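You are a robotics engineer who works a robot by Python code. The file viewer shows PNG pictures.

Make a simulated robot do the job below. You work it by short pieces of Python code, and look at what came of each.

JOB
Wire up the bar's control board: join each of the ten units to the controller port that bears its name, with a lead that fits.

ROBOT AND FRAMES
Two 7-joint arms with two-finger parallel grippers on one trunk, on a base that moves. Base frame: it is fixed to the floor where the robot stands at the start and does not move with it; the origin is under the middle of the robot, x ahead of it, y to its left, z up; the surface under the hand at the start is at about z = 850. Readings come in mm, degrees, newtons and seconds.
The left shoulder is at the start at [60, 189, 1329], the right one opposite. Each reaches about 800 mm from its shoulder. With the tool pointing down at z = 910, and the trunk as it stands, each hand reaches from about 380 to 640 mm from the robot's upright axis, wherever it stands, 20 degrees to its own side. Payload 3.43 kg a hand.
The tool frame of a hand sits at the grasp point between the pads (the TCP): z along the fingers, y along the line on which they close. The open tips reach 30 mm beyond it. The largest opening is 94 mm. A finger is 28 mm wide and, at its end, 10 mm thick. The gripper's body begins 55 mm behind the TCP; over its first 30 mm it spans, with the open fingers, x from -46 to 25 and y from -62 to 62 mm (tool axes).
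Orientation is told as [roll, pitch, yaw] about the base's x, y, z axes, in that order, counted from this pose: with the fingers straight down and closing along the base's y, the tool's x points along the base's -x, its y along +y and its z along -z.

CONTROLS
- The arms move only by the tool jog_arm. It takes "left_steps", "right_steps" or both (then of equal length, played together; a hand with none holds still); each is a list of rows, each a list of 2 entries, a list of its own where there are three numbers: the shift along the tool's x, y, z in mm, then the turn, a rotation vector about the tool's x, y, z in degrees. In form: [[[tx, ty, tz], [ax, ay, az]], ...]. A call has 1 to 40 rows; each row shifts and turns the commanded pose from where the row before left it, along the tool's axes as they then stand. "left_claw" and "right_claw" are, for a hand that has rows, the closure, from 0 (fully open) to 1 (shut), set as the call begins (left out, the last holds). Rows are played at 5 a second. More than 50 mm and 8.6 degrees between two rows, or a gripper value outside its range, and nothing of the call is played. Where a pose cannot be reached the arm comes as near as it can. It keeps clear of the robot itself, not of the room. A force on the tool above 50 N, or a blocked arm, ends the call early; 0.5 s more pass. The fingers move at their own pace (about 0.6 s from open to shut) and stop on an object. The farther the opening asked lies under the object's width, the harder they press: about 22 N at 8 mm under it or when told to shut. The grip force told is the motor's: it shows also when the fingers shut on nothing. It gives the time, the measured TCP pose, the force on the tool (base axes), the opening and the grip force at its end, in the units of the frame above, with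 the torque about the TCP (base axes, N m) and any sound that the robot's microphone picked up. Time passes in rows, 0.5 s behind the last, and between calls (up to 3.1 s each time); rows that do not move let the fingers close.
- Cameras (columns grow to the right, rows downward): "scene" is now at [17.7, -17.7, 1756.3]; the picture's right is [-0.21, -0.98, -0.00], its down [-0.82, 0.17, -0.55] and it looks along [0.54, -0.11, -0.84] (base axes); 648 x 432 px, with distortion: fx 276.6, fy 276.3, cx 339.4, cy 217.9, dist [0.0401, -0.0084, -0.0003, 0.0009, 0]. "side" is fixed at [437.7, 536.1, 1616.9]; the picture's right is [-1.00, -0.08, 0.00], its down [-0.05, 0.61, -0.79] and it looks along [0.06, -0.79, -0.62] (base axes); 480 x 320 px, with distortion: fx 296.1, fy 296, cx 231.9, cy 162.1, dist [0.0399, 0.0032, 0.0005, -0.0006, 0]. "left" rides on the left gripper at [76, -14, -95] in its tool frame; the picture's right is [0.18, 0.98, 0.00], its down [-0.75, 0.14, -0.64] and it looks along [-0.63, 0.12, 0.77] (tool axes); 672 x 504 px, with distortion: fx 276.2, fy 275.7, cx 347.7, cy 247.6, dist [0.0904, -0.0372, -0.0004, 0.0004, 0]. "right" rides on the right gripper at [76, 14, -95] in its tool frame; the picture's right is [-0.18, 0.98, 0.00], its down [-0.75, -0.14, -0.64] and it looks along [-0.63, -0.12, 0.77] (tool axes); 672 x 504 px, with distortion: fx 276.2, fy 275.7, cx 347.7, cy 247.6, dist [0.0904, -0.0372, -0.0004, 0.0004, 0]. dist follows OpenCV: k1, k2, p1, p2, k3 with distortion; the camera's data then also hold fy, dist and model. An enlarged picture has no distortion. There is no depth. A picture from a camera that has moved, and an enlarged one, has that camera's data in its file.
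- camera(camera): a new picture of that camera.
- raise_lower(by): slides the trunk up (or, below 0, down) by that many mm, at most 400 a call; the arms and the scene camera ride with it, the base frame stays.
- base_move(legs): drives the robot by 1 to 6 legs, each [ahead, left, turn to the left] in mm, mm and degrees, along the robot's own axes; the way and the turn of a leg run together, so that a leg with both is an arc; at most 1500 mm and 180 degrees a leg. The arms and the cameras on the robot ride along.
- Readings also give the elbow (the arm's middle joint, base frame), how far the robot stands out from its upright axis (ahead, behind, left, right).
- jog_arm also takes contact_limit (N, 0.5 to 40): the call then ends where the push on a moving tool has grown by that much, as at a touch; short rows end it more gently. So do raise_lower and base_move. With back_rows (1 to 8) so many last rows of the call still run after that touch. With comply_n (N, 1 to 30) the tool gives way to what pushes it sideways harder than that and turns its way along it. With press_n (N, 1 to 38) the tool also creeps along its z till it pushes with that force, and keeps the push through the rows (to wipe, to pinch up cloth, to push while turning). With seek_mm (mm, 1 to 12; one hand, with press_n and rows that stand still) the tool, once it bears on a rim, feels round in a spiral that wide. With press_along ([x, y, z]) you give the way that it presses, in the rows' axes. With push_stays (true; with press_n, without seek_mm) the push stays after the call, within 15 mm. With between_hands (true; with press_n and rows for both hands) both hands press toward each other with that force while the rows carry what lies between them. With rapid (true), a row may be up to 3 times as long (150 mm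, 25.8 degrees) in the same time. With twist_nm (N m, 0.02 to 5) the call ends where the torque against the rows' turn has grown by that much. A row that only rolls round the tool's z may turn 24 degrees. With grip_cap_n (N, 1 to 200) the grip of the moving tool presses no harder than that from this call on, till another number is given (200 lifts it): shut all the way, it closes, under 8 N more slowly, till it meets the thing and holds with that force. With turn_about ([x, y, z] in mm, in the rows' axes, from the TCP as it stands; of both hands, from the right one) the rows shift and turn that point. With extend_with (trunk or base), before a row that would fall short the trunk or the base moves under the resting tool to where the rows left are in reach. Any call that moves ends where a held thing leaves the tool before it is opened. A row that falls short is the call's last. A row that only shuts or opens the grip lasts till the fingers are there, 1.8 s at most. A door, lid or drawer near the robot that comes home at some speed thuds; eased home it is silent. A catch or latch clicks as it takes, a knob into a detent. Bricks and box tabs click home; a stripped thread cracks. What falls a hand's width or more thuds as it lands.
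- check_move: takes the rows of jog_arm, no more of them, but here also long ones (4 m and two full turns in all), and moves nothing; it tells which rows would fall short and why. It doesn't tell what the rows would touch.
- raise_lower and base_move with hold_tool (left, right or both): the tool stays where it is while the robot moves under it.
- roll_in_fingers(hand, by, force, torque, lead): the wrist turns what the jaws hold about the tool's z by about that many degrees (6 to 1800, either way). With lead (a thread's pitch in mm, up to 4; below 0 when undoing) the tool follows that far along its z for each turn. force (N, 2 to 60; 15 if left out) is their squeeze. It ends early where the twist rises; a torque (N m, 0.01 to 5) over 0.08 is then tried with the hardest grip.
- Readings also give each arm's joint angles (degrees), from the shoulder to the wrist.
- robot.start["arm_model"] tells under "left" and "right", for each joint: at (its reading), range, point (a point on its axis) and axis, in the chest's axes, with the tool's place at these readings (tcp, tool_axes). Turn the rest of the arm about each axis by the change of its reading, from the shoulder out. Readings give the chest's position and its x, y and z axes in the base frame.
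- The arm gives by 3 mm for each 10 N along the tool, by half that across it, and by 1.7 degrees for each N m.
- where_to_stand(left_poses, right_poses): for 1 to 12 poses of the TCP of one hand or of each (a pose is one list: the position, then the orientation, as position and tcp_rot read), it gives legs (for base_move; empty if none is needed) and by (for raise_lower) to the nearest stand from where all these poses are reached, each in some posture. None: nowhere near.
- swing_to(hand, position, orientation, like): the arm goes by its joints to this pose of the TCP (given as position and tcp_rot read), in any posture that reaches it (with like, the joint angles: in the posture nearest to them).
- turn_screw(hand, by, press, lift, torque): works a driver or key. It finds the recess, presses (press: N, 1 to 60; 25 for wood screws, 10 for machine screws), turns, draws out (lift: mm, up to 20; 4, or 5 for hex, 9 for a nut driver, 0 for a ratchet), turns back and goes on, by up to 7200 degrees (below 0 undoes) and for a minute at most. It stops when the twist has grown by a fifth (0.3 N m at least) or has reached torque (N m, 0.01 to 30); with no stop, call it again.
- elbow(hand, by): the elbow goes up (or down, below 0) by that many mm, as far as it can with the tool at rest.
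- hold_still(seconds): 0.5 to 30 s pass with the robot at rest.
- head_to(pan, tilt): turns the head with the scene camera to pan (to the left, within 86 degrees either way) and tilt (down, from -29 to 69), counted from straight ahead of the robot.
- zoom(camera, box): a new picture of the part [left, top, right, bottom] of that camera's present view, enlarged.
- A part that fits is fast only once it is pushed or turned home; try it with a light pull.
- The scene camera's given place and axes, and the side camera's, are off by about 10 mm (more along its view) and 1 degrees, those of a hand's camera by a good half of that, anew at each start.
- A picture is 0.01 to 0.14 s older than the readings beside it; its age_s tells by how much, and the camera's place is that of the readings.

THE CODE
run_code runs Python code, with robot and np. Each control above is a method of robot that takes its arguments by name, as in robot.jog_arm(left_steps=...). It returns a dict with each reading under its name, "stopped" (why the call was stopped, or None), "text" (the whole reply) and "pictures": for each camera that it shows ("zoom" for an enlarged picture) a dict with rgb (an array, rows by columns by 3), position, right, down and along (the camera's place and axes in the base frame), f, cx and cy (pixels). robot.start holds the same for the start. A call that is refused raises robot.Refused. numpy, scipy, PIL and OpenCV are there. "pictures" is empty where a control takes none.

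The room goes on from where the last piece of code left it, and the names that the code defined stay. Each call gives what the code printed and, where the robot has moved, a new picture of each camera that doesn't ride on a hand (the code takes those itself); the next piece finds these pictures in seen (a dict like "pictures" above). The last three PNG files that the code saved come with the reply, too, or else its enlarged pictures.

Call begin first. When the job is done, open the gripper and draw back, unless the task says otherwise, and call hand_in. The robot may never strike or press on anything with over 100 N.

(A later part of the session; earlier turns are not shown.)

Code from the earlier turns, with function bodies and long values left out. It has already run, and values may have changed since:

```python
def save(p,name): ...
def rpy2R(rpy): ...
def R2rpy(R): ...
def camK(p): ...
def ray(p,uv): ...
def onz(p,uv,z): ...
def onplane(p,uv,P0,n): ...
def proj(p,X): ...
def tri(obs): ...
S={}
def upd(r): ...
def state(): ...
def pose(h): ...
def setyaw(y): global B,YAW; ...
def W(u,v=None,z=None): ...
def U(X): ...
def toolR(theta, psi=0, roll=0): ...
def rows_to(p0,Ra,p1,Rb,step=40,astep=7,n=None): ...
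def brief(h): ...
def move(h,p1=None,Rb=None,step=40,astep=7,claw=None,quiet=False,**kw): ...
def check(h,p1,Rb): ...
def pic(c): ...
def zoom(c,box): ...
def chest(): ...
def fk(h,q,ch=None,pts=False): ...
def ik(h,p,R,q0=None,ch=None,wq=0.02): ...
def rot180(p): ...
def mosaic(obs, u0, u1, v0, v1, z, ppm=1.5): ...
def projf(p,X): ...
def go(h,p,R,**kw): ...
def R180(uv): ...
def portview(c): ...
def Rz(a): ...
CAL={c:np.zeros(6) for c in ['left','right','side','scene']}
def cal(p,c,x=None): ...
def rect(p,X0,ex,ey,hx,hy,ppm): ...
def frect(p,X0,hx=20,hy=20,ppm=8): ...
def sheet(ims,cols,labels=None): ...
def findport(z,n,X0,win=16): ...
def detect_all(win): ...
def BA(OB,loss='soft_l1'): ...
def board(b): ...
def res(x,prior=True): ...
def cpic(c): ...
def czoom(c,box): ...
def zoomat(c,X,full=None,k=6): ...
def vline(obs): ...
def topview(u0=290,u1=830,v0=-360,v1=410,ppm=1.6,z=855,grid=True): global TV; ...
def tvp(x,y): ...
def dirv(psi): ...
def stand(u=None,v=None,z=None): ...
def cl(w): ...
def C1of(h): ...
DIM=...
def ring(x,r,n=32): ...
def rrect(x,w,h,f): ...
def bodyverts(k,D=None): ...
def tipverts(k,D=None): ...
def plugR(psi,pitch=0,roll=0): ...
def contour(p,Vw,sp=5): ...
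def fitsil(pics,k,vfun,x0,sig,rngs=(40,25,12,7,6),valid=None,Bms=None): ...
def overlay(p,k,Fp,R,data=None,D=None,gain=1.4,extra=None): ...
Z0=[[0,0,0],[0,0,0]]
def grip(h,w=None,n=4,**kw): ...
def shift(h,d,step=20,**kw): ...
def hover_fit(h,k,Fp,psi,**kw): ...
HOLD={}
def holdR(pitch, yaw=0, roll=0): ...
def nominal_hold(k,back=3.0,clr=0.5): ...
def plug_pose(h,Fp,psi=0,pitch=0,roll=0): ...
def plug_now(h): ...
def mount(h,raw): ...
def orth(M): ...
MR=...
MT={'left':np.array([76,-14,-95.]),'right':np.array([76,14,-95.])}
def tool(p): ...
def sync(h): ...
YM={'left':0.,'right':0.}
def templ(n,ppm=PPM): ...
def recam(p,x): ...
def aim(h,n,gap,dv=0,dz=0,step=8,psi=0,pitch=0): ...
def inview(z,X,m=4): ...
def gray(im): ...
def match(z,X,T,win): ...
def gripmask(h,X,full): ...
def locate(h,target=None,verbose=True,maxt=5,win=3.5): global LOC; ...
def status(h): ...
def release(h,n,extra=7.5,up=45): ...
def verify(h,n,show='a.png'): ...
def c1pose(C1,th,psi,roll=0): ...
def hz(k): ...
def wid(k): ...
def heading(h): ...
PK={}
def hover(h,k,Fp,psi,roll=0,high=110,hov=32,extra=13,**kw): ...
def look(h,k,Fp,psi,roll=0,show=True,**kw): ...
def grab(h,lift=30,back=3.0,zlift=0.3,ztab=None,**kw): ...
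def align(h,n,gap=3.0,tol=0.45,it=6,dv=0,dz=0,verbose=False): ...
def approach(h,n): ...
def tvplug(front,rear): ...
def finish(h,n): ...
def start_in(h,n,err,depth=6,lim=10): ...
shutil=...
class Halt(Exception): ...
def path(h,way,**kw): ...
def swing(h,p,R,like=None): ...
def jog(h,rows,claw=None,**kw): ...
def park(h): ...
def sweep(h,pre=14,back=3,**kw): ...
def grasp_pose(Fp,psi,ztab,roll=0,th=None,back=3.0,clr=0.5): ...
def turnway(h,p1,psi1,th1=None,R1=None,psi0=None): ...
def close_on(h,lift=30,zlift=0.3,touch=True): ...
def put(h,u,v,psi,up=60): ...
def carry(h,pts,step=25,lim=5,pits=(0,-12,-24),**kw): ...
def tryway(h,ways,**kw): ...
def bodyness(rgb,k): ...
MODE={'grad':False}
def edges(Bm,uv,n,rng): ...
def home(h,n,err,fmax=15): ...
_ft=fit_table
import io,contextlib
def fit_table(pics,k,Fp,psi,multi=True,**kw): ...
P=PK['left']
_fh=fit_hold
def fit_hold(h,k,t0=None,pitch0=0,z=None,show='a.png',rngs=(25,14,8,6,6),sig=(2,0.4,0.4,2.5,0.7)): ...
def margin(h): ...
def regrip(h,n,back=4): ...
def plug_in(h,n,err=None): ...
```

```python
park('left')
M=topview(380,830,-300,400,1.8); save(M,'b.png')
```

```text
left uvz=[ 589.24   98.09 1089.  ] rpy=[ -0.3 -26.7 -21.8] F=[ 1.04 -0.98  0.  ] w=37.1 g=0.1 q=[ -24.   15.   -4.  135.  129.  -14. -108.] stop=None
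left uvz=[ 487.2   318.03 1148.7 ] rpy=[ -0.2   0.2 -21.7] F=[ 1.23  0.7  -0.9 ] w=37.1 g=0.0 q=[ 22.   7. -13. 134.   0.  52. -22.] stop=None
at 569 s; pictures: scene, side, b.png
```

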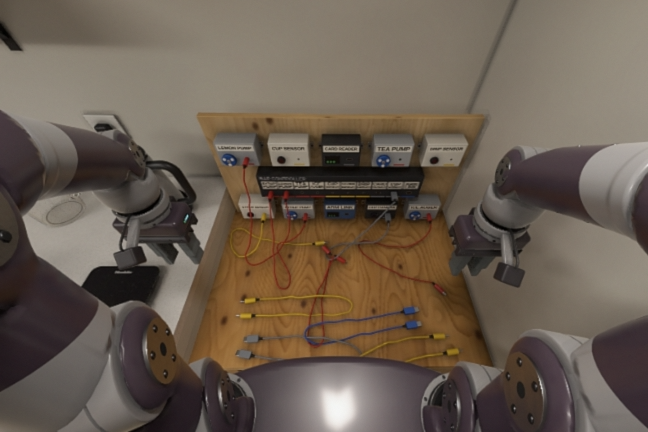

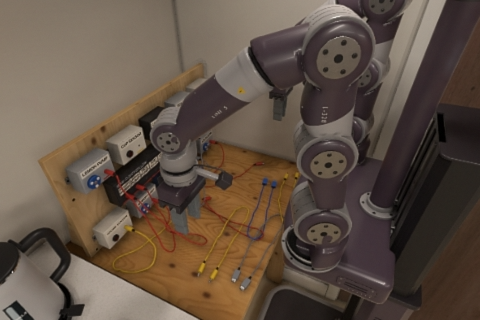

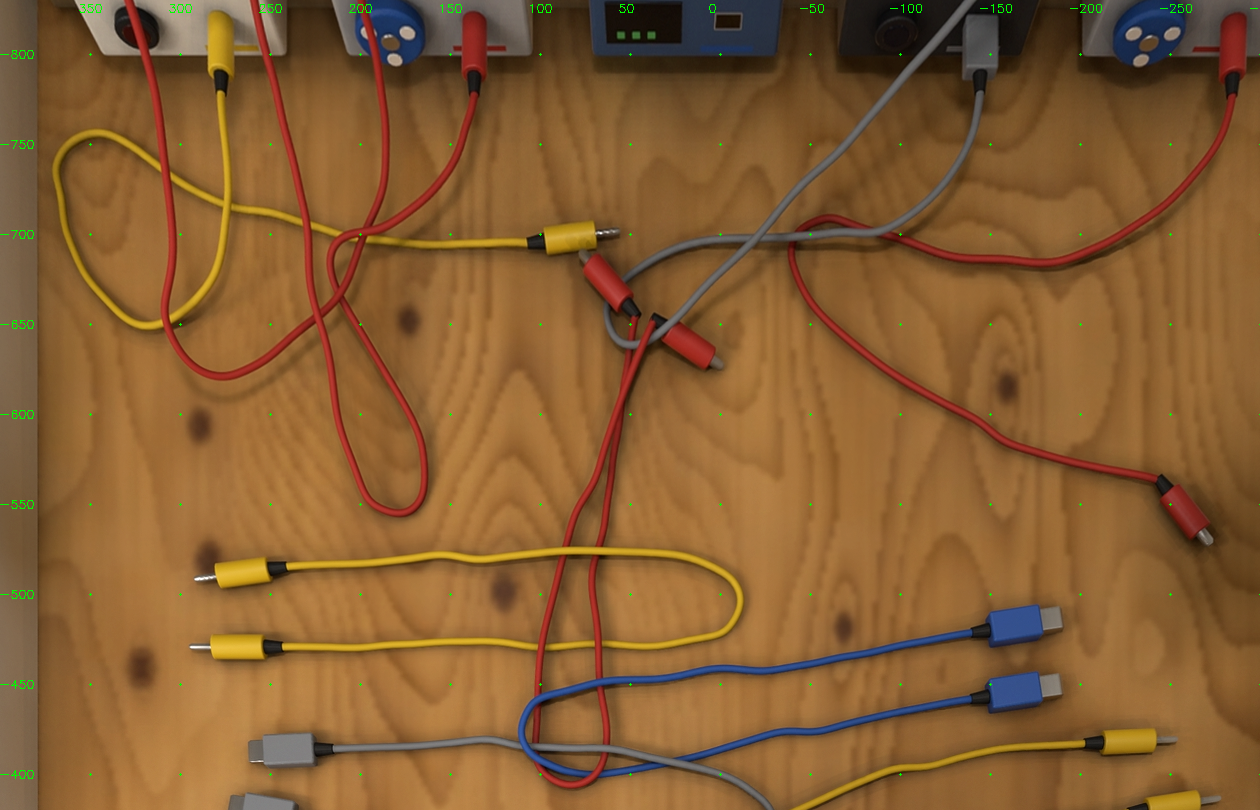

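```python
Fp,psi=tvplug((216,575),(268,569)); print(U(Fp),psi)
stand(120,35,1240)
hover('left','yel',Fp,psi); shutil.copy('a.png','b.png')
grab('left',back=0)
```

```text
[510.56 280.   855.  ] 96.58194465517806
stand [121.48  32.57   0.  ] -22.1 chest z 1240.7
left uvz=[514.11 249.85 913.  ] rpy=[ -0.1 -27.5  74.8] F=[ 0.15 -1.45 -1.3 ] w=26.0 g=0.0 q=[-11.  36.  47.  85. -54.  33. 159.] stop=None
fit [508.31 279.29   0.06  97.69   0.08] {'n': 50, 'tot': 102, 'inl': 49, 'med': 0.24181268385448407}
left uvz=[510.95 250.2  900.1 ] rpy=[  0.1 -26.5  75.5] F=[ 0.2  -0.24 -0.2 ] w=26.0 g=0.0 q=[-10.  38.  47.  84. -54.  32. 159.] stop=None err 3.6mm 0.6deg
fit [508.98 278.48   0.03  97.65   0.06] {'n': 45, 'tot': 101, 'inl': 45, 'med': 0.18251047843285534}
left uvz=[510.51 252.39 890.8 ] rpy=[  0.2 -27.   76.1] F=[0.82 0.11 1.2 ] w=26.0 g=0.0 q=[-10.  40.  48.  82. -55.  32. 161.] stop=None err 3.3mm 0.4deg
  >> stopped in row 8 (left hand): touch
touch True [514.19 252.38 849.28]
hold vs nominal (axial,lat,up) [-0.82  1.24 -0.44] pitch,yaw,roll [ 0.14 -0.24  0.  ] {'n': 60, 'tot': 148, 'inl': 60, 'med': 0.09968054575037699}
grip 11.8 21.9 [-0.63 -0.58 -0.9 ]
hold vs nominal (axial,lat,up) [-0.48 -0.16 -0.37] pitch,yaw,roll [0.01 0.02 0.  ] {'n': 10, 'tot': 148, 'inl': 10, 'med': 0.19259110334972887}
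at 586 s; pictures: scene, side, b.png, a.png
```

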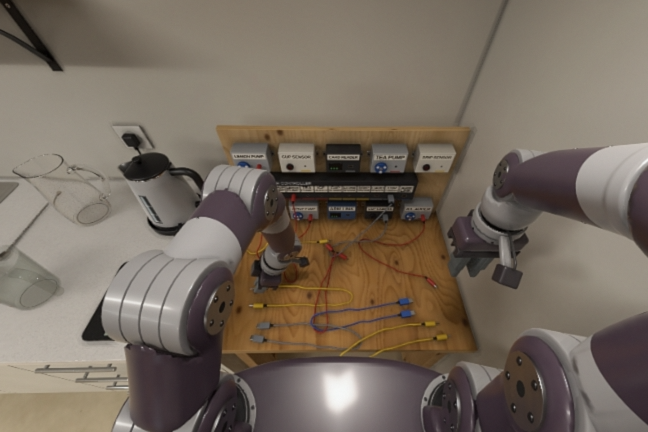

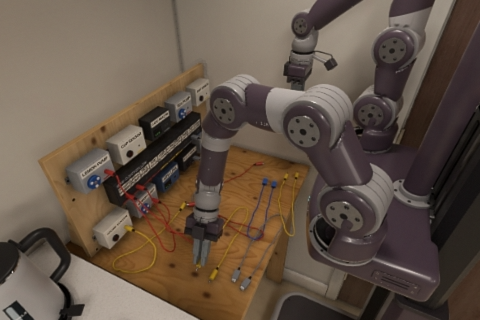

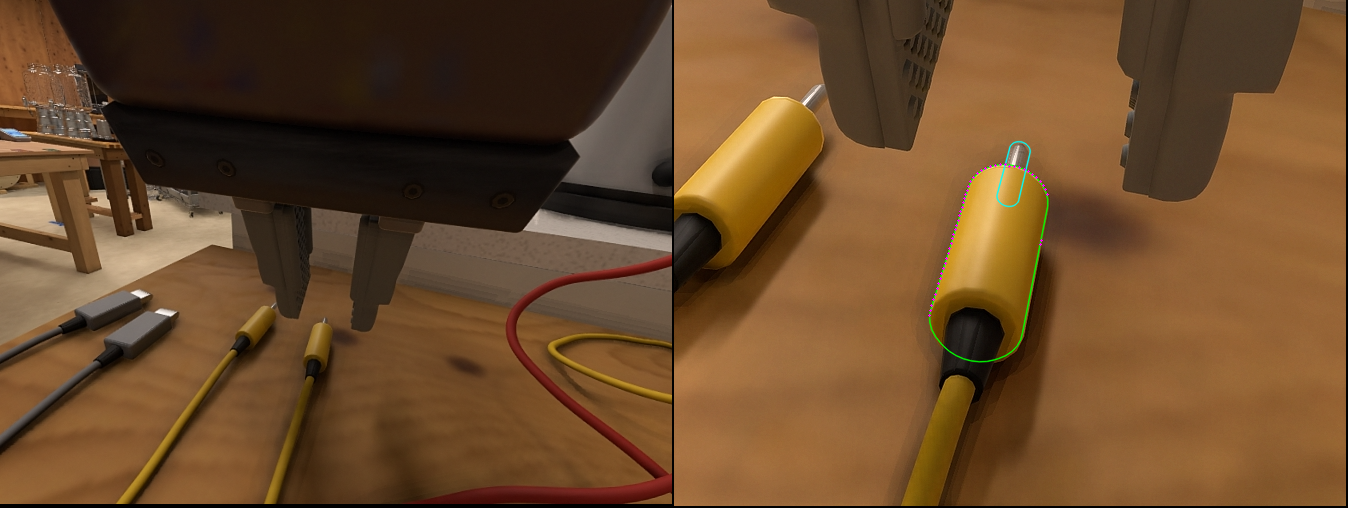

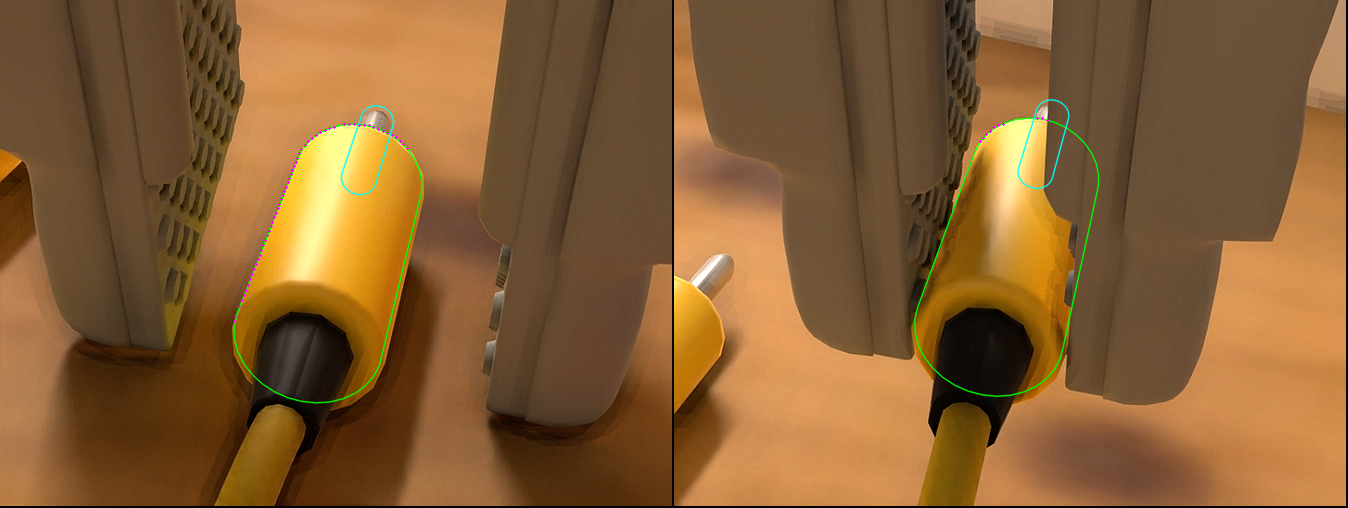

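```python
carry('left',[(505,210,960,80),(500,100,1010,40),(505,0,1010,-5),(520,-100,970,-50),(535,-170,900,-88)],pits=(-15,-25,0))
Fq=put('left',535,-178,-88,up=70)
park('left')
M=topview(340,830,-340,400,1.7); save(M,'b.png')
```

```text
left uvz=[ 530.13 -143.56  924.8 ] rpy=[   0.2  -26.7 -109.7] F=[ 0.33  0.78 -0.4 ] w=11.8 g=21.3 q=[ -38.   46.   39.   65.   62.   23. -106.] stop=None
left uvz=[ 536.21 -148.02  897.2 ] rpy=[  -0.1  -27.1 -110.2] F=[0.63 0.04 1.2 ] w=11.8 g=22.3 q=[ -38.   52.   39.   60.   63.   23. -108.] stop=None
left uvz=[ 532.76 -151.23  890.4 ] rpy=[   0.3  -27.1 -109.8] F=[-0.69 -0.17 -1.  ] w=11.8 g=21.8 q=[ -39.   53.   39.   59.   64.   22. -108.] stop=None err 3.4mm 0.3deg
  >> stopped in row 9 (left hand): touch
put at [ 536.04 -179.19  856.  ]
left uvz=[ 538.75   98.6  1091.1 ] rpy=[   0.3  -27.  -109.8] F=[ 0.13 -0.59 -0.6 ] w=23.8 g=0.0 q=[  -5.    8.   42.   95.   44.   40. -118.] stop=None
left uvz=[ 432.33  323.58 1208.5 ] rpy=[ -0.1   0.1 -21.7] F=[-0.48  0.67  0.4 ] w=23.8 g=0.0 q=[ 22. -12.  23. 116.   0.  54. -22.] stop=None
at 619 s; pictures: scene, side, b.png
```

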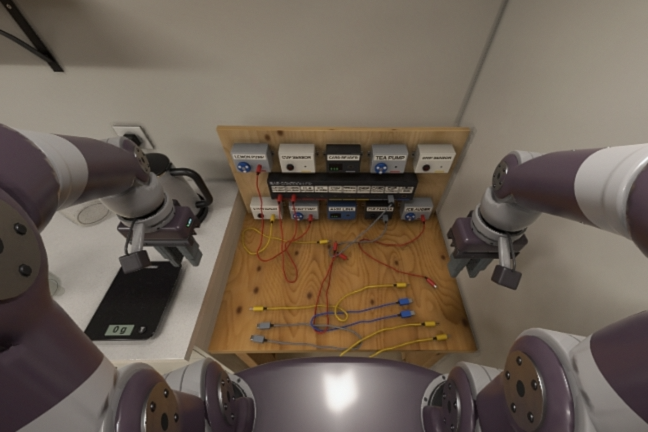

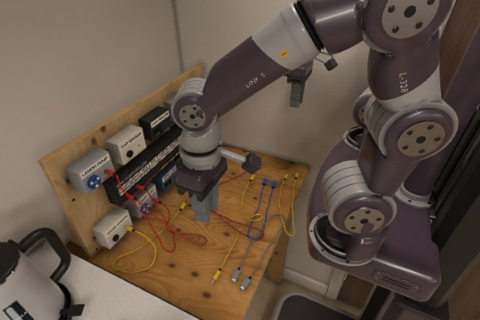

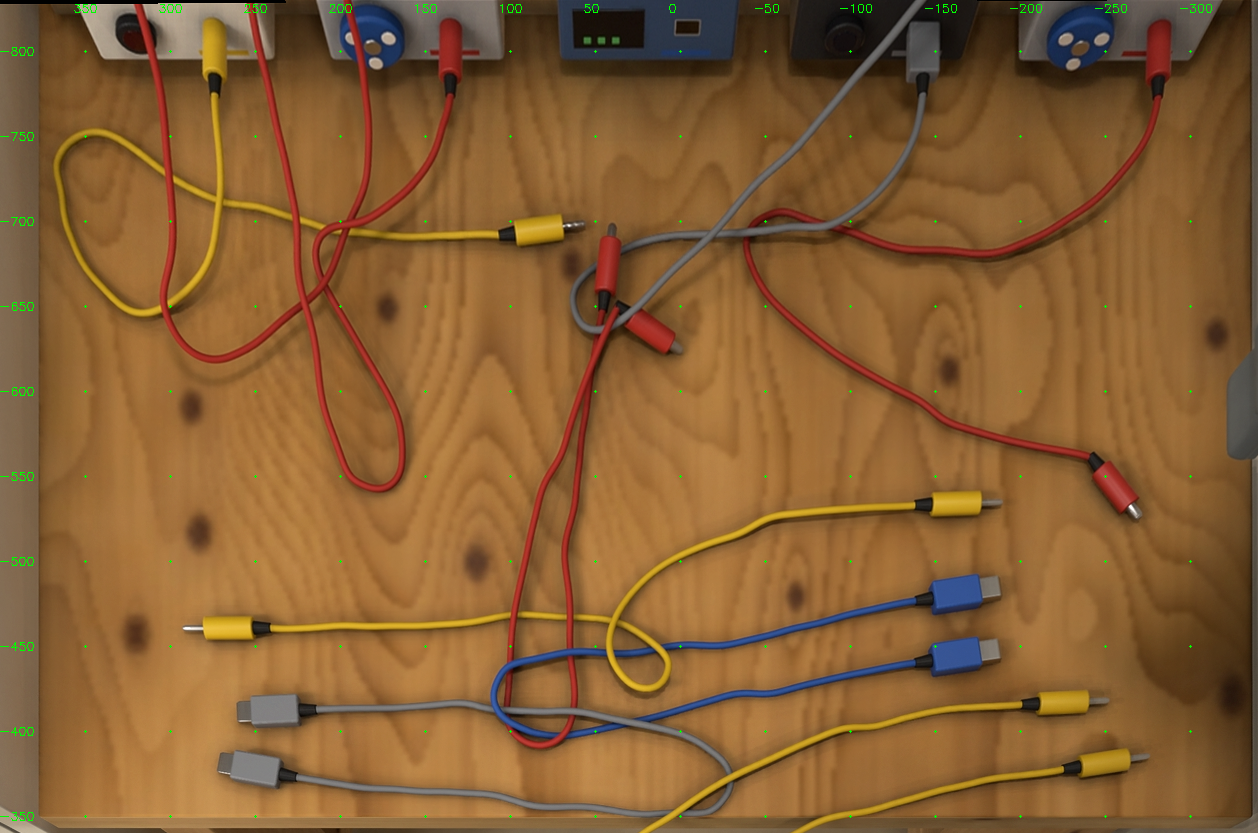

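```python
path('left',[(W(540,150,1060),toolR(10,-10)),c1pose(W(580,60,890),12,-14)],claw=cl(26))
full=sync('left'); save(rot180(full),'a.png')
zz=[zoomat('left',W(u,v,855),full,k=3) for u,v in((590,55),(650,40))]
Mz=mosaic(zz,550,710,-20,110,854,5); save(np.clip(Mz*1.4,0,255).astype(np.uint8),'b.png')
```

```text
left uvz=[590.16  56.67 923.6 ] rpy=[  0.1 -12.1 -35.9] F=[-0.5   0.98 -0.4 ] w=25.8 g=0.0 q=[-23.  42.  32.  85. -13.   9.  22.] stop=None
at 624 s; pictures: scene, side, a.png, b.png
```

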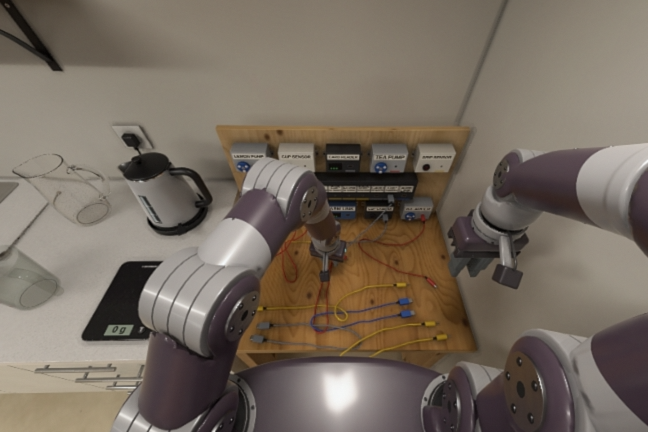

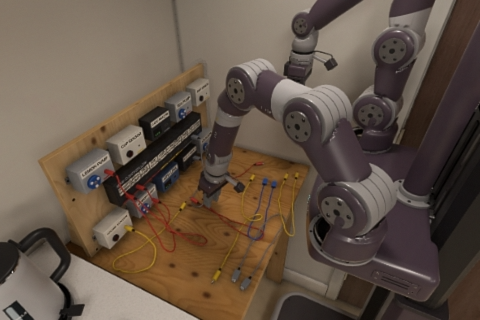

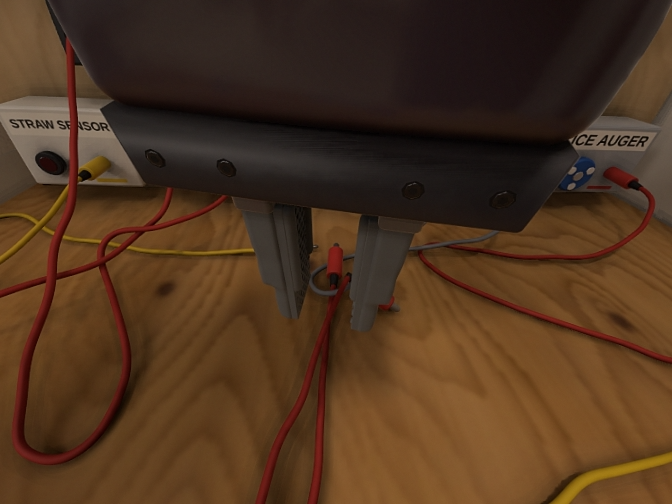

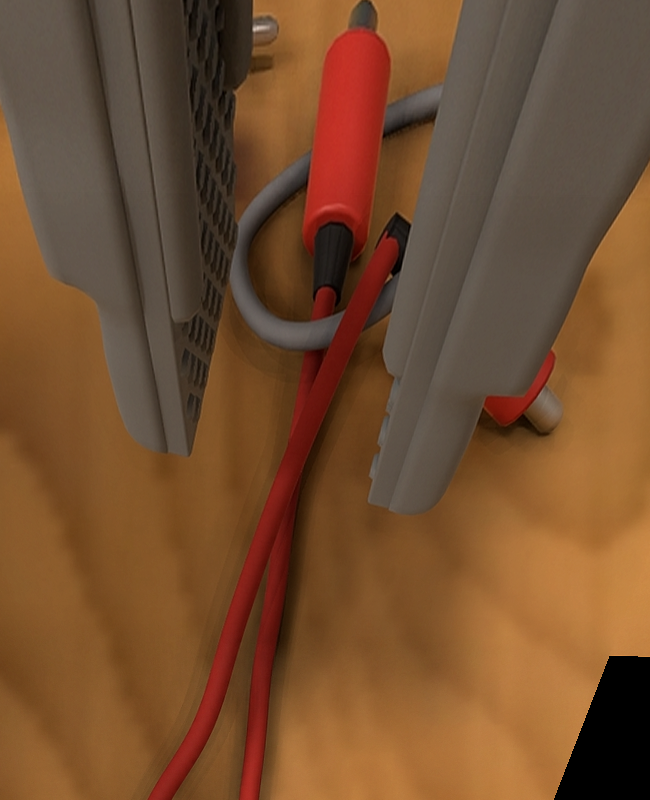

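```python
move('left',*c1pose(W(575,61,856),12,-10),step=8,quiet=True,contact_limit=6)
shift('left',[0,0,-9],step=1,contact_limit=3); shift('left',[0,0,0.3]); grip('left',n=5); print(S['left_width'],S['left_grasp_force'])
shift('left',W(-10,0,10),step=4,contact_limit=4)
shift('left',W(-45,12,14),step=4,contact_limit=4); status('left')
save(rot180(cpic('left')),'a.png'); save(zoomat('side',W(620,50,860),k=4),'b.png')
```

```text
>> stopped in row 7 (left hand): touch
3.4 22.0
   F [-1.11 -0.44 -0.8 ] T [-0.02  0.02  0.01] w 3.4 stop False
at 634 s; pictures: scene, side, a.png, b.png
```

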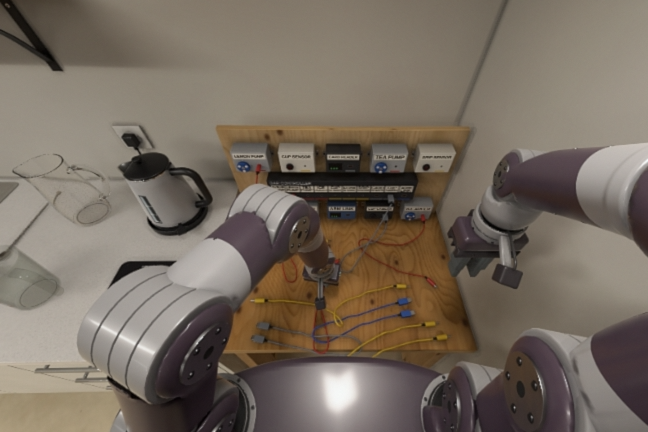

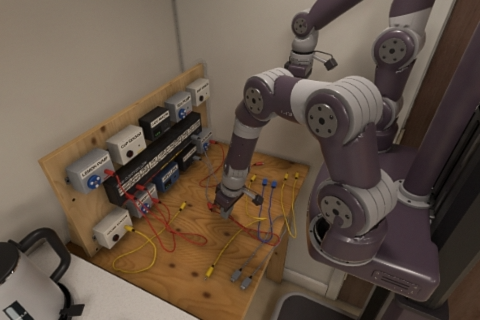

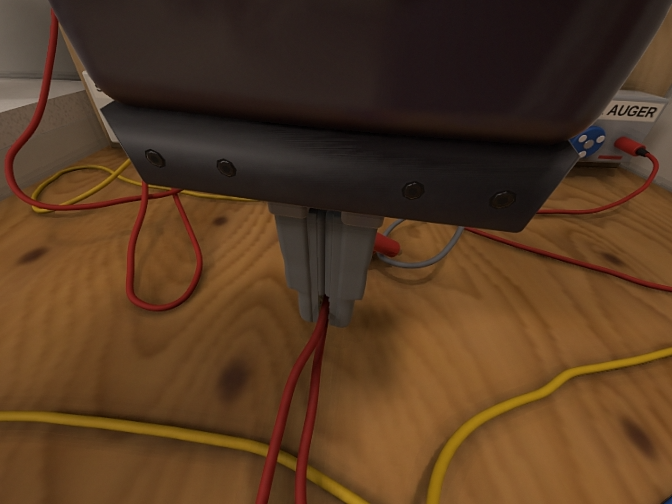

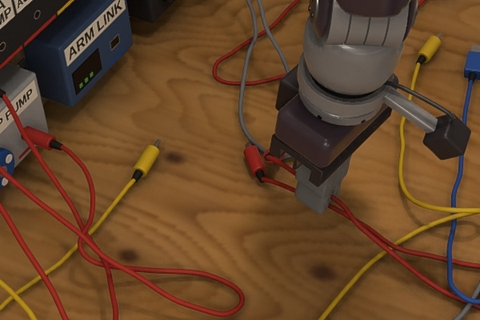

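```python
M=topview(300,760,-200,330,2.0); save(M,'b.png')
save(rot180(zoomat('left',W(600,30,858),k=4)),'a.png')
```

```text
at 641 s; pictures: b.png, a.png
```

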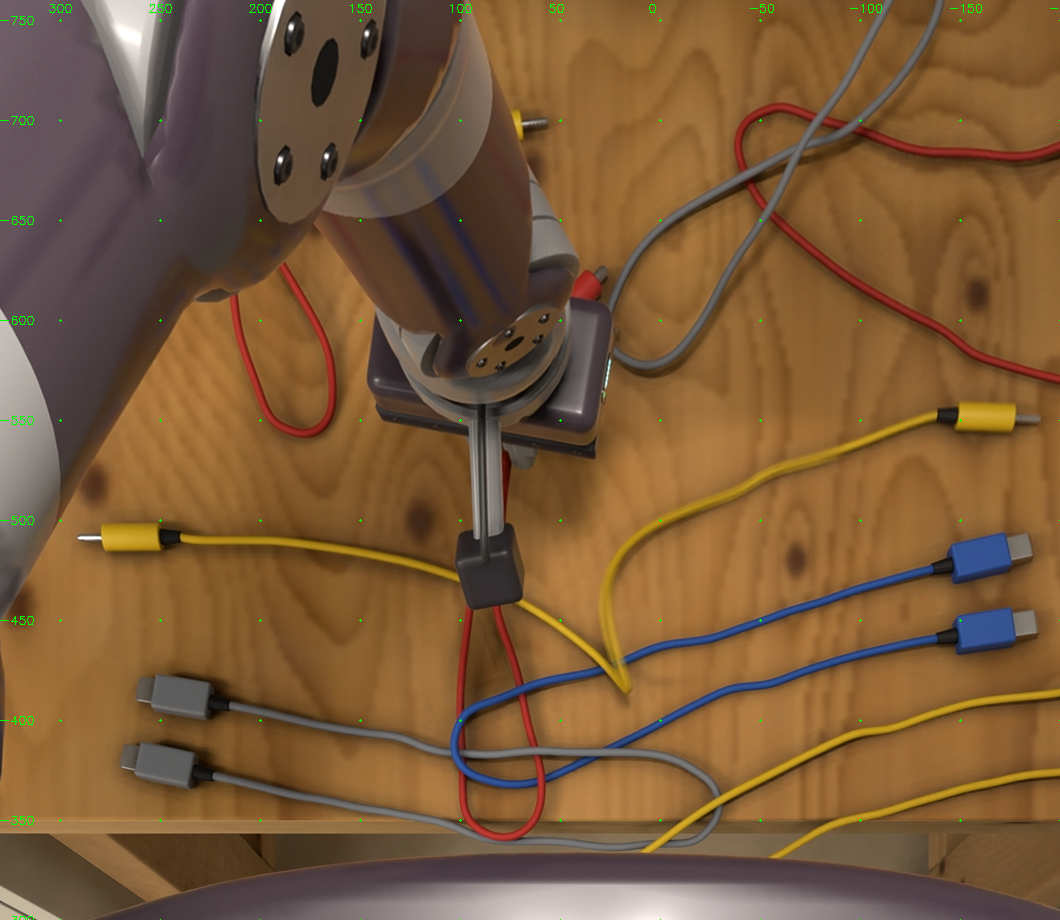

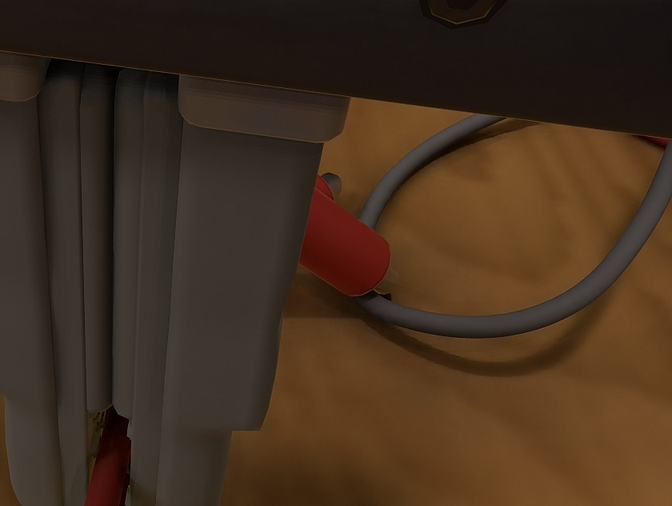

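```python
path('left',[c1pose(W(525,100,888),12,-10),c1pose(W(548,122,880),12,-10),c1pose(W(552,124,858),12,-10)],step=6,contact_limit=4)
grip('left',22,n=3); shift('left',[0,0,50],step=12)
save(rot180(cpic('left')),'a.png')
park('left')
M=topview(330,830,-340,400,1.7); save(M,'b.png')
```

```text
left uvz=[560.06 122.08 889.6 ] rpy=[  0.2 -12.1 -31.5] F=[-0.22 -0.52  0.2 ] w=3.4 g=22.3 q=[-16.  33.  55.  78. -34.   3.  40.] stop=None
left uvz=[ 557.29  124.42 1090.5 ] rpy=[  0.2 -12.2 -31.5] F=[0.85 0.02 0.4 ] w=21.3 g=0.1 q=[-15.  24.   6. 119.  -4.  19.  10.] stop=None
left uvz=[ 432.37  325.1  1208.9 ] rpy=[  0.    0.1 -22. ] F=[-0.76 -0.52  0.4 ] w=21.3 g=0.0 q=[ 22.   0.  -1. 128.   0.  53. -22.] stop=None
at 652 s; pictures: scene, side, a.png, b.png
```

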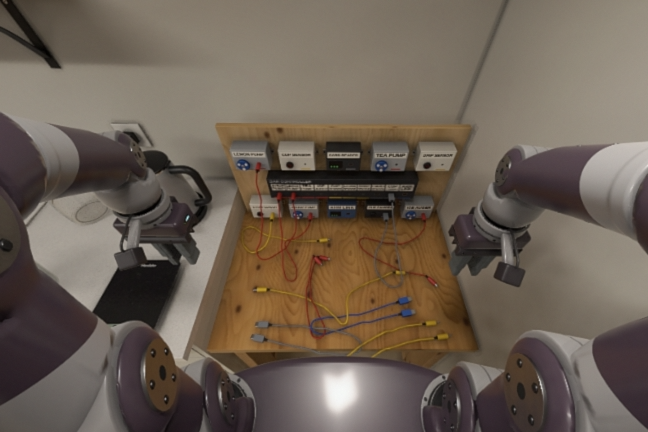

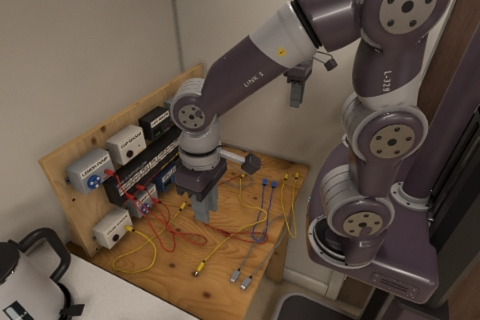

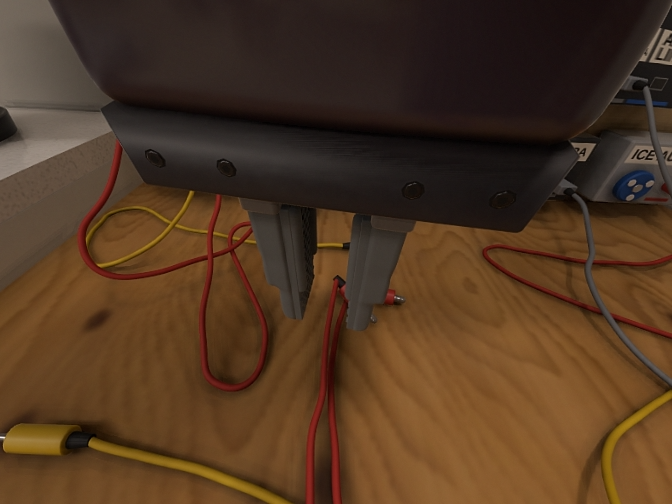

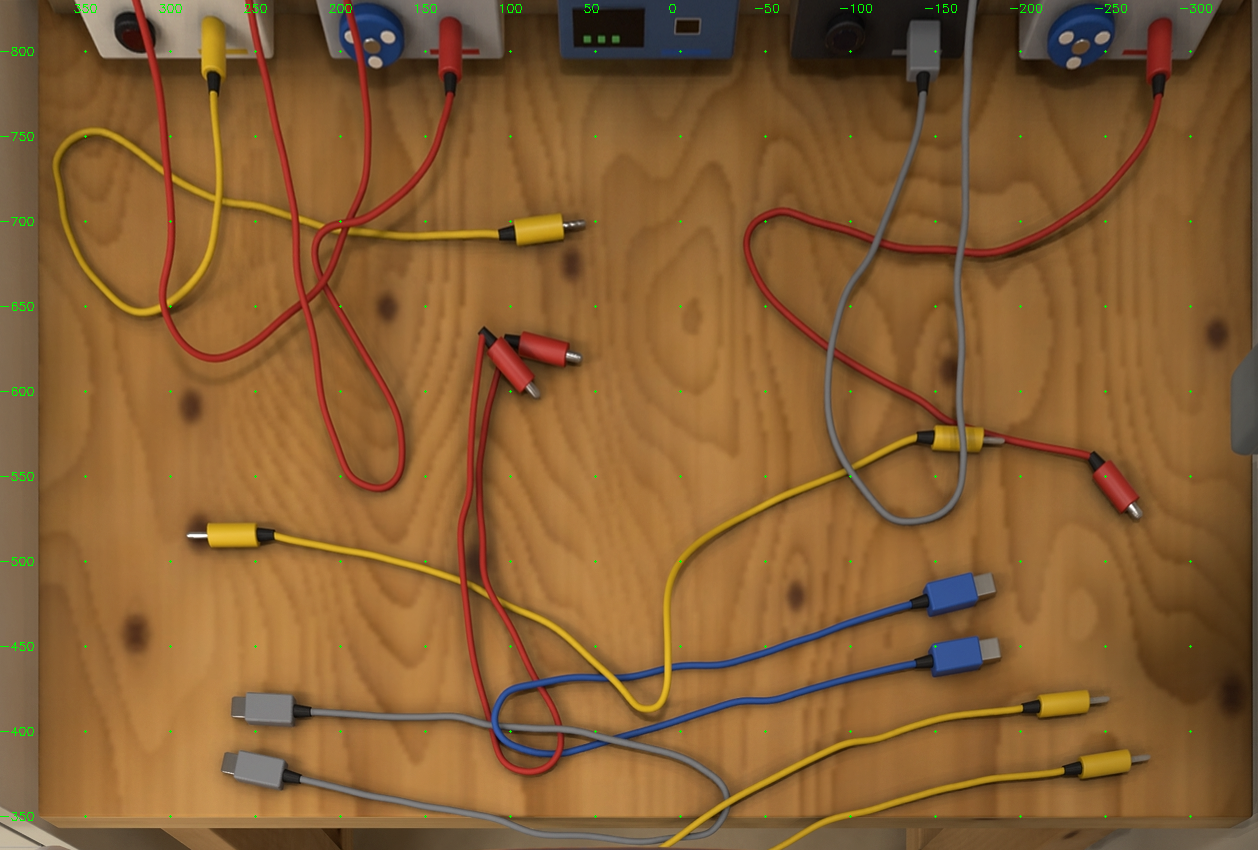

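```python
_ft3=fit_table
def fit_table(pics,k,Fp,psi,**kw):
    if 'r' in DIM[k] and not kw.get('dims'):
        s=io.StringIO(); MODE['grad']=False
        with contextlib.redirect_stdout(s): r=_ft(pics,k,Fp,psi,**kw)
        MODE['grad']=True; kw2=dict(kw); kw2['rngs']=(7,7,6); return _ft(pics,k,r[0],r[1],**kw2)
    return _ft3(pics,k,Fp,psi,**kw)
_fh2=fit_hold
def fit_hold(h,k,t0=None,pitch0=0,z=None,show='a.png',rngs=(25,14,8,6,6),sig=(2,0.4,0.4,2.5,0.7)):
    if 'r' not in DIM[k]: return _fh2(h,k,t0,pitch0,z,show,rngs,sig)
    MODE['grad']=True; return _fh(h,k,t0,pitch0,z,show,tuple(r for r in rngs if r>7)+(7,7,6),sig)
Fp,psi=tvplug((974,588),(928,599)); print(U(Fp),psi)
hover('left','blu',Fp,psi,extra=9,dims=True,zsig=0.05,psig=0.3)
```

```text
[ 484.12 -172.94  855.  ] -76.55138494831343
left uvz=[ 482.16 -143.44  916.7 ] rpy=[  0.1 -26.7 -98.3] F=[-0.37 -0.69 -0.3 ] w=25.6 g=0.2 q=[-45.  29.  71.  50.  65.  15. -93.] stop=None
fit [ 484.82 -171.47   -0.    -76.26   -0.01   17.05   12.26   26.58] {'n': 119, 'tot': 119, 'inl': 115, 'med': 0.10232347325006018}
at 657 s; pictures: scene, side, a.png
```

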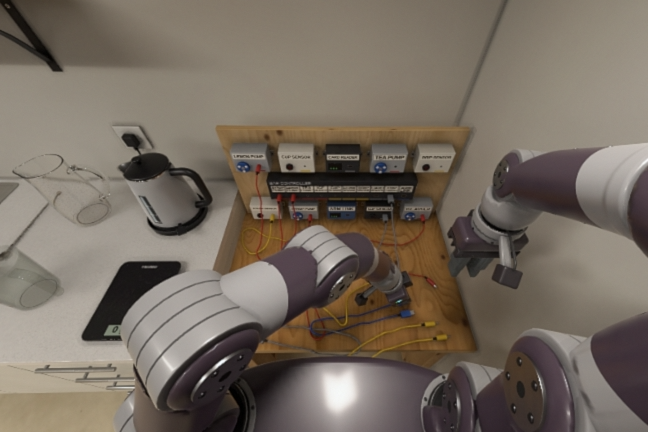

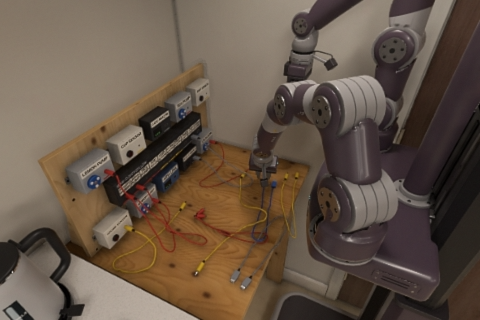

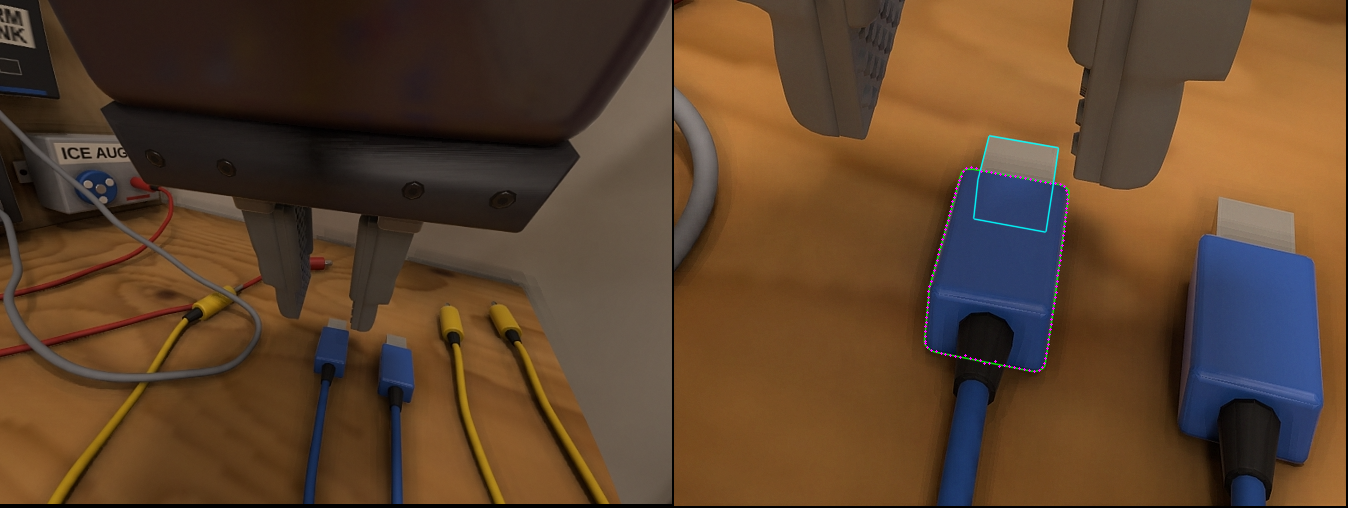

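```python
DIM['blu'].update(w=17.05,h=11.9,L=27.5,Lt=12.0)
def bias(h):
    H=HOLD[h]
    if h=='left' and 'w' in DIM[H['k']]: H['t']=H['t']+H['R']@np.array([-1.1,0,0.55])
if grab('left',back=3):
    bias('left')
    carry('left',[(500,-120,940,-65),(570,-40,950,-35),(650,-5,925,-10),(720,-2,900,0)])
    status('left'); save(czoom('side',[130,150,310,300]),'b.png'); print(margin('left'))
```

```text
left uvz=[ 474.81 -144.44  899.8 ] rpy=[  0.  -27.1 -98.3] F=[0.02 0.22 0.3 ] w=25.6 g=0.0 q=[-46.  30.  76.  45.  68.  15. -95.] stop=None err 3.8mm 0.3deg
fit [ 484.75 -173.33    0.55  -76.54    0.14] {'n': 117, 'tot': 117, 'inl': 111, 'med': 0.4729332130793531}
  >> stopped in row 7 (left hand): touch
touch True [ 477.4  -147.7   849.21]
hold vs nominal (axial,lat,up) [-2.47  0.95  0.58] pitch,yaw,roll [-0.23  0.04 -0.03] {'n': 178, 'tot': 181, 'inl': 168, 'med': 0.19209615616891987}
grip 16.0 22.0 [-0.93  0.71  0.9 ]
hold vs nominal (axial,lat,up) [-1.25 -0.67  0.75] pitch,yaw,roll [ 0.68 -0.04  0.43] {'n': 104, 'tot': 180, 'inl': 96, 'med': 0.389850070147204}
left uvz=[690.49  -1.25 926.9 ] rpy=[ -0.7 -26.3 -21.2] F=[-0.32  1.06 -0.2 ] w=16.0 g=22.5 q=[-28.  67.   2.  81. 117. -13. -92.] stop=None
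   F [-0.32  1.06 -0.2 ] T [-0.02  0.    0.01] w 16.0 stop False
0.5755247497785579
at 678 s; pictures: scene, side, a.png, b.png
```

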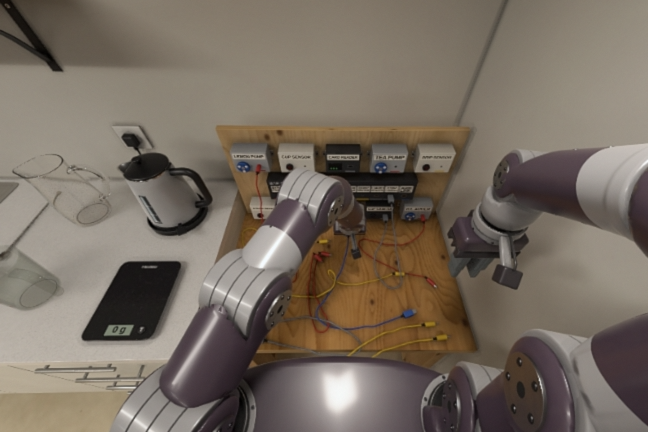

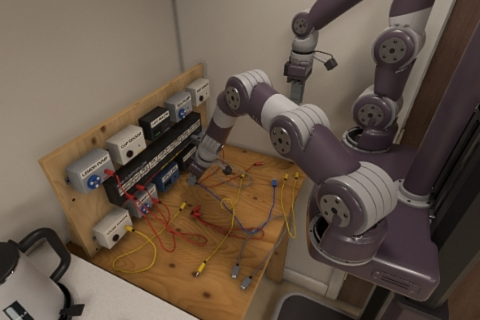

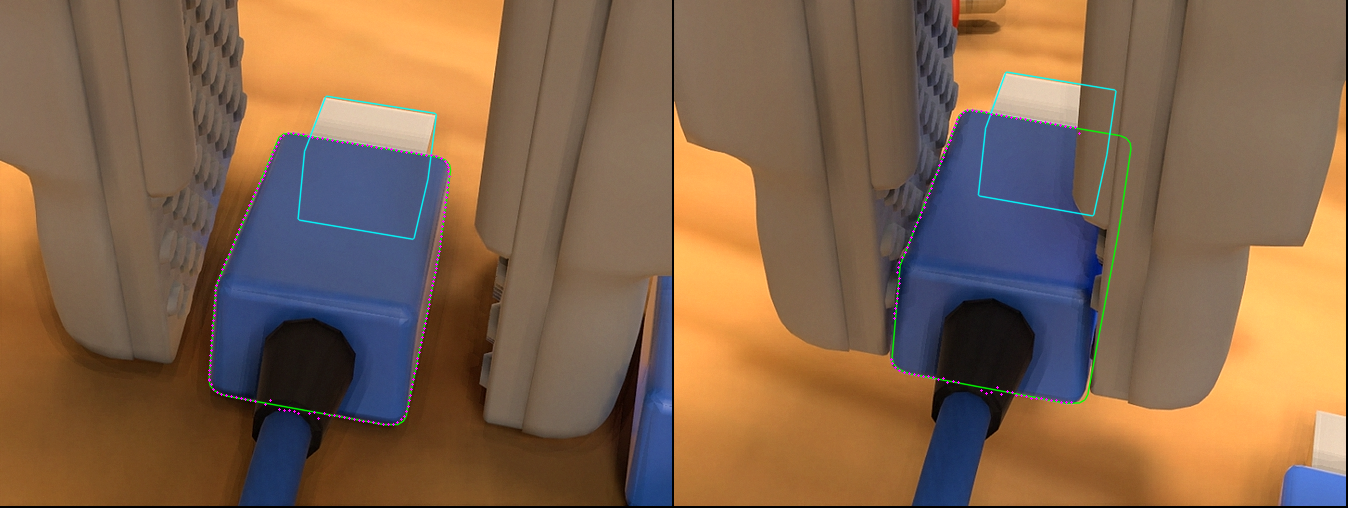

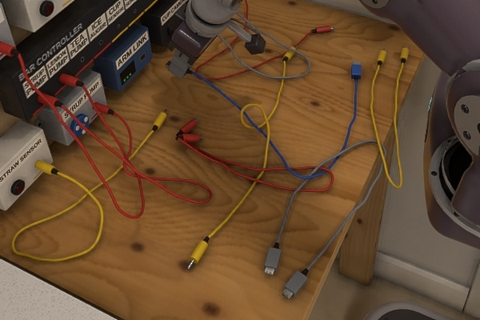

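```python
UPB={'left':0.65,'right':0.75}
def bias(h,w=0.7):
    H=HOLD[h]; k=H['k']; H0=holdR(0); d=H0.T@(H['t']-nominal_hold(k))
    o=H['R'].T*0; cam=tool_cam(h); v=H['t']-cam; v/=np.linalg.norm(v); s=(UPB[h]-d[2])*w/(H0.T@v)[2]
    H['t']=H['t']+v*s; print('hold now',H0.T@(H['t']-nominal_hold(k)),'margin',margin(h))
def tool_cam(h): return MT[h]+MR[h]@CAL[h][3:6]
bias('left',1.0)
plug_in('left','uARM')
```

```text
hold now [-1.26 -0.58  0.65] margin 1.6638238958767368
left uvz=[722.97  -1.42 923.  ] rpy=[ -0.7 -26.3 -21.2] F=[ 0.39 -0.17 -0.3 ] w=16.0 g=21.9 q=[ -26.   75.   -6.   75.  136.  -16. -113.] stop=None
loc 54/55/72 rms 0.07 corr [-0.02 -0.05  0.04] [ 0.12 -0.86  0.71] sd [0.04 0.04 0.02] | tip-port [-18.02   0.49  -1.82] ypr [ 0.15  0.02 -0.19]
aligned 5 n 63 sd [0.04 0.03 0.02] [-2.74  0.91 -0.61] [-0.33 -0.04  0.36]
start [ 3.28  0.58 -0.62] F [-4.87 -4.53 -2.7 ] stopped False n 63
  push [ 6.89  0.29 -0.68] F [-4.75 -1.04 -0.1 ] snap False
  push [ 8.17  0.27 -0.7 ] F [-9.51 -2.07 -0.1 ] snap False
  push [ 9.03  0.33 -0.71] F [-13.33  -2.2    2.1 ] snap False
  >> heard: snap
  push [12.56  0.3  -0.74] F [-10.46  -2.67  -0.4 ] snap True
  push [12.92  0.29 -0.79] F [-11.98   0.06  -0.3 ] snap True
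   F [-10.18  -0.4   -1.3 ] T [-0.01  0.29  0.01] w 16.0 stop False
   F [-0.13 -1.02  0.1 ] T [-0.02 -0.02  0.  ] w 23.0 stop False
seat uARM [ 0.19  0.32  0.07 -0.44 -0.8 ] {'n': 138, 'tot': 141, 'inl': 129, 'med': 0.1913314111737239}
at 704 s; pictures: scene, side, a.png
```

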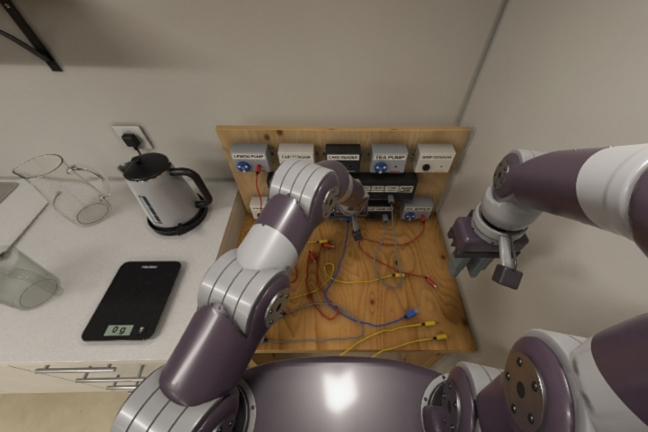

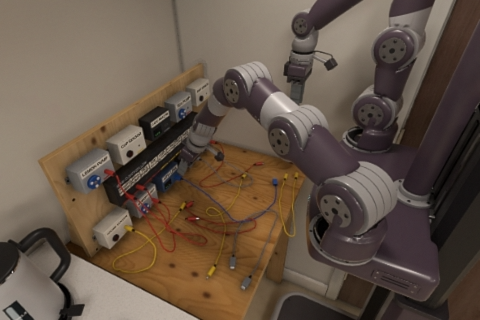

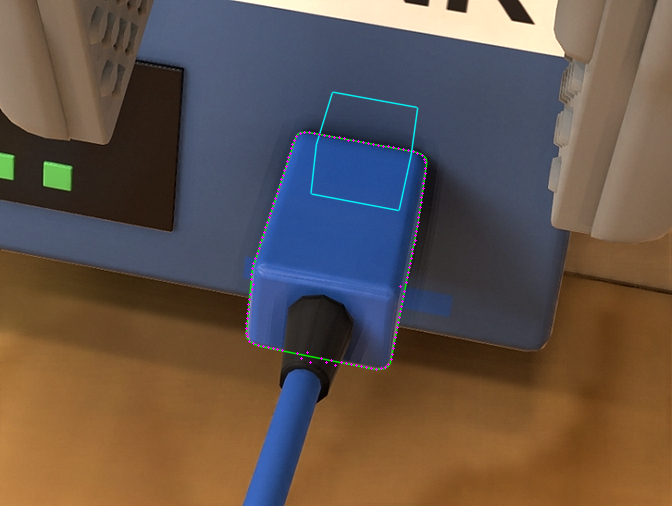

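```python
park('left')
M=topview(330,830,-340,400,1.7); save(M,'b.png')
```

```text
left uvz=[ 590.63  101.33 1091.6 ] rpy=[ -0.5 -26.3 -21.9] F=[ 0.63 -0.5   0.  ] w=37.1 g=0.1 q=[-21.  25.   8. 120. 108.  -9. -89.] stop=None
left uvz=[ 434.88  325.03 1209.9 ] rpy=[  0.    0.3 -21.8] F=[-0.3  -0.33 -1.  ] w=37.1 g=0.2 q=[ 22.   5. -10. 132.  -0.  53. -22.] stop=None
at 708 s; pictures: scene, side, b.png
```

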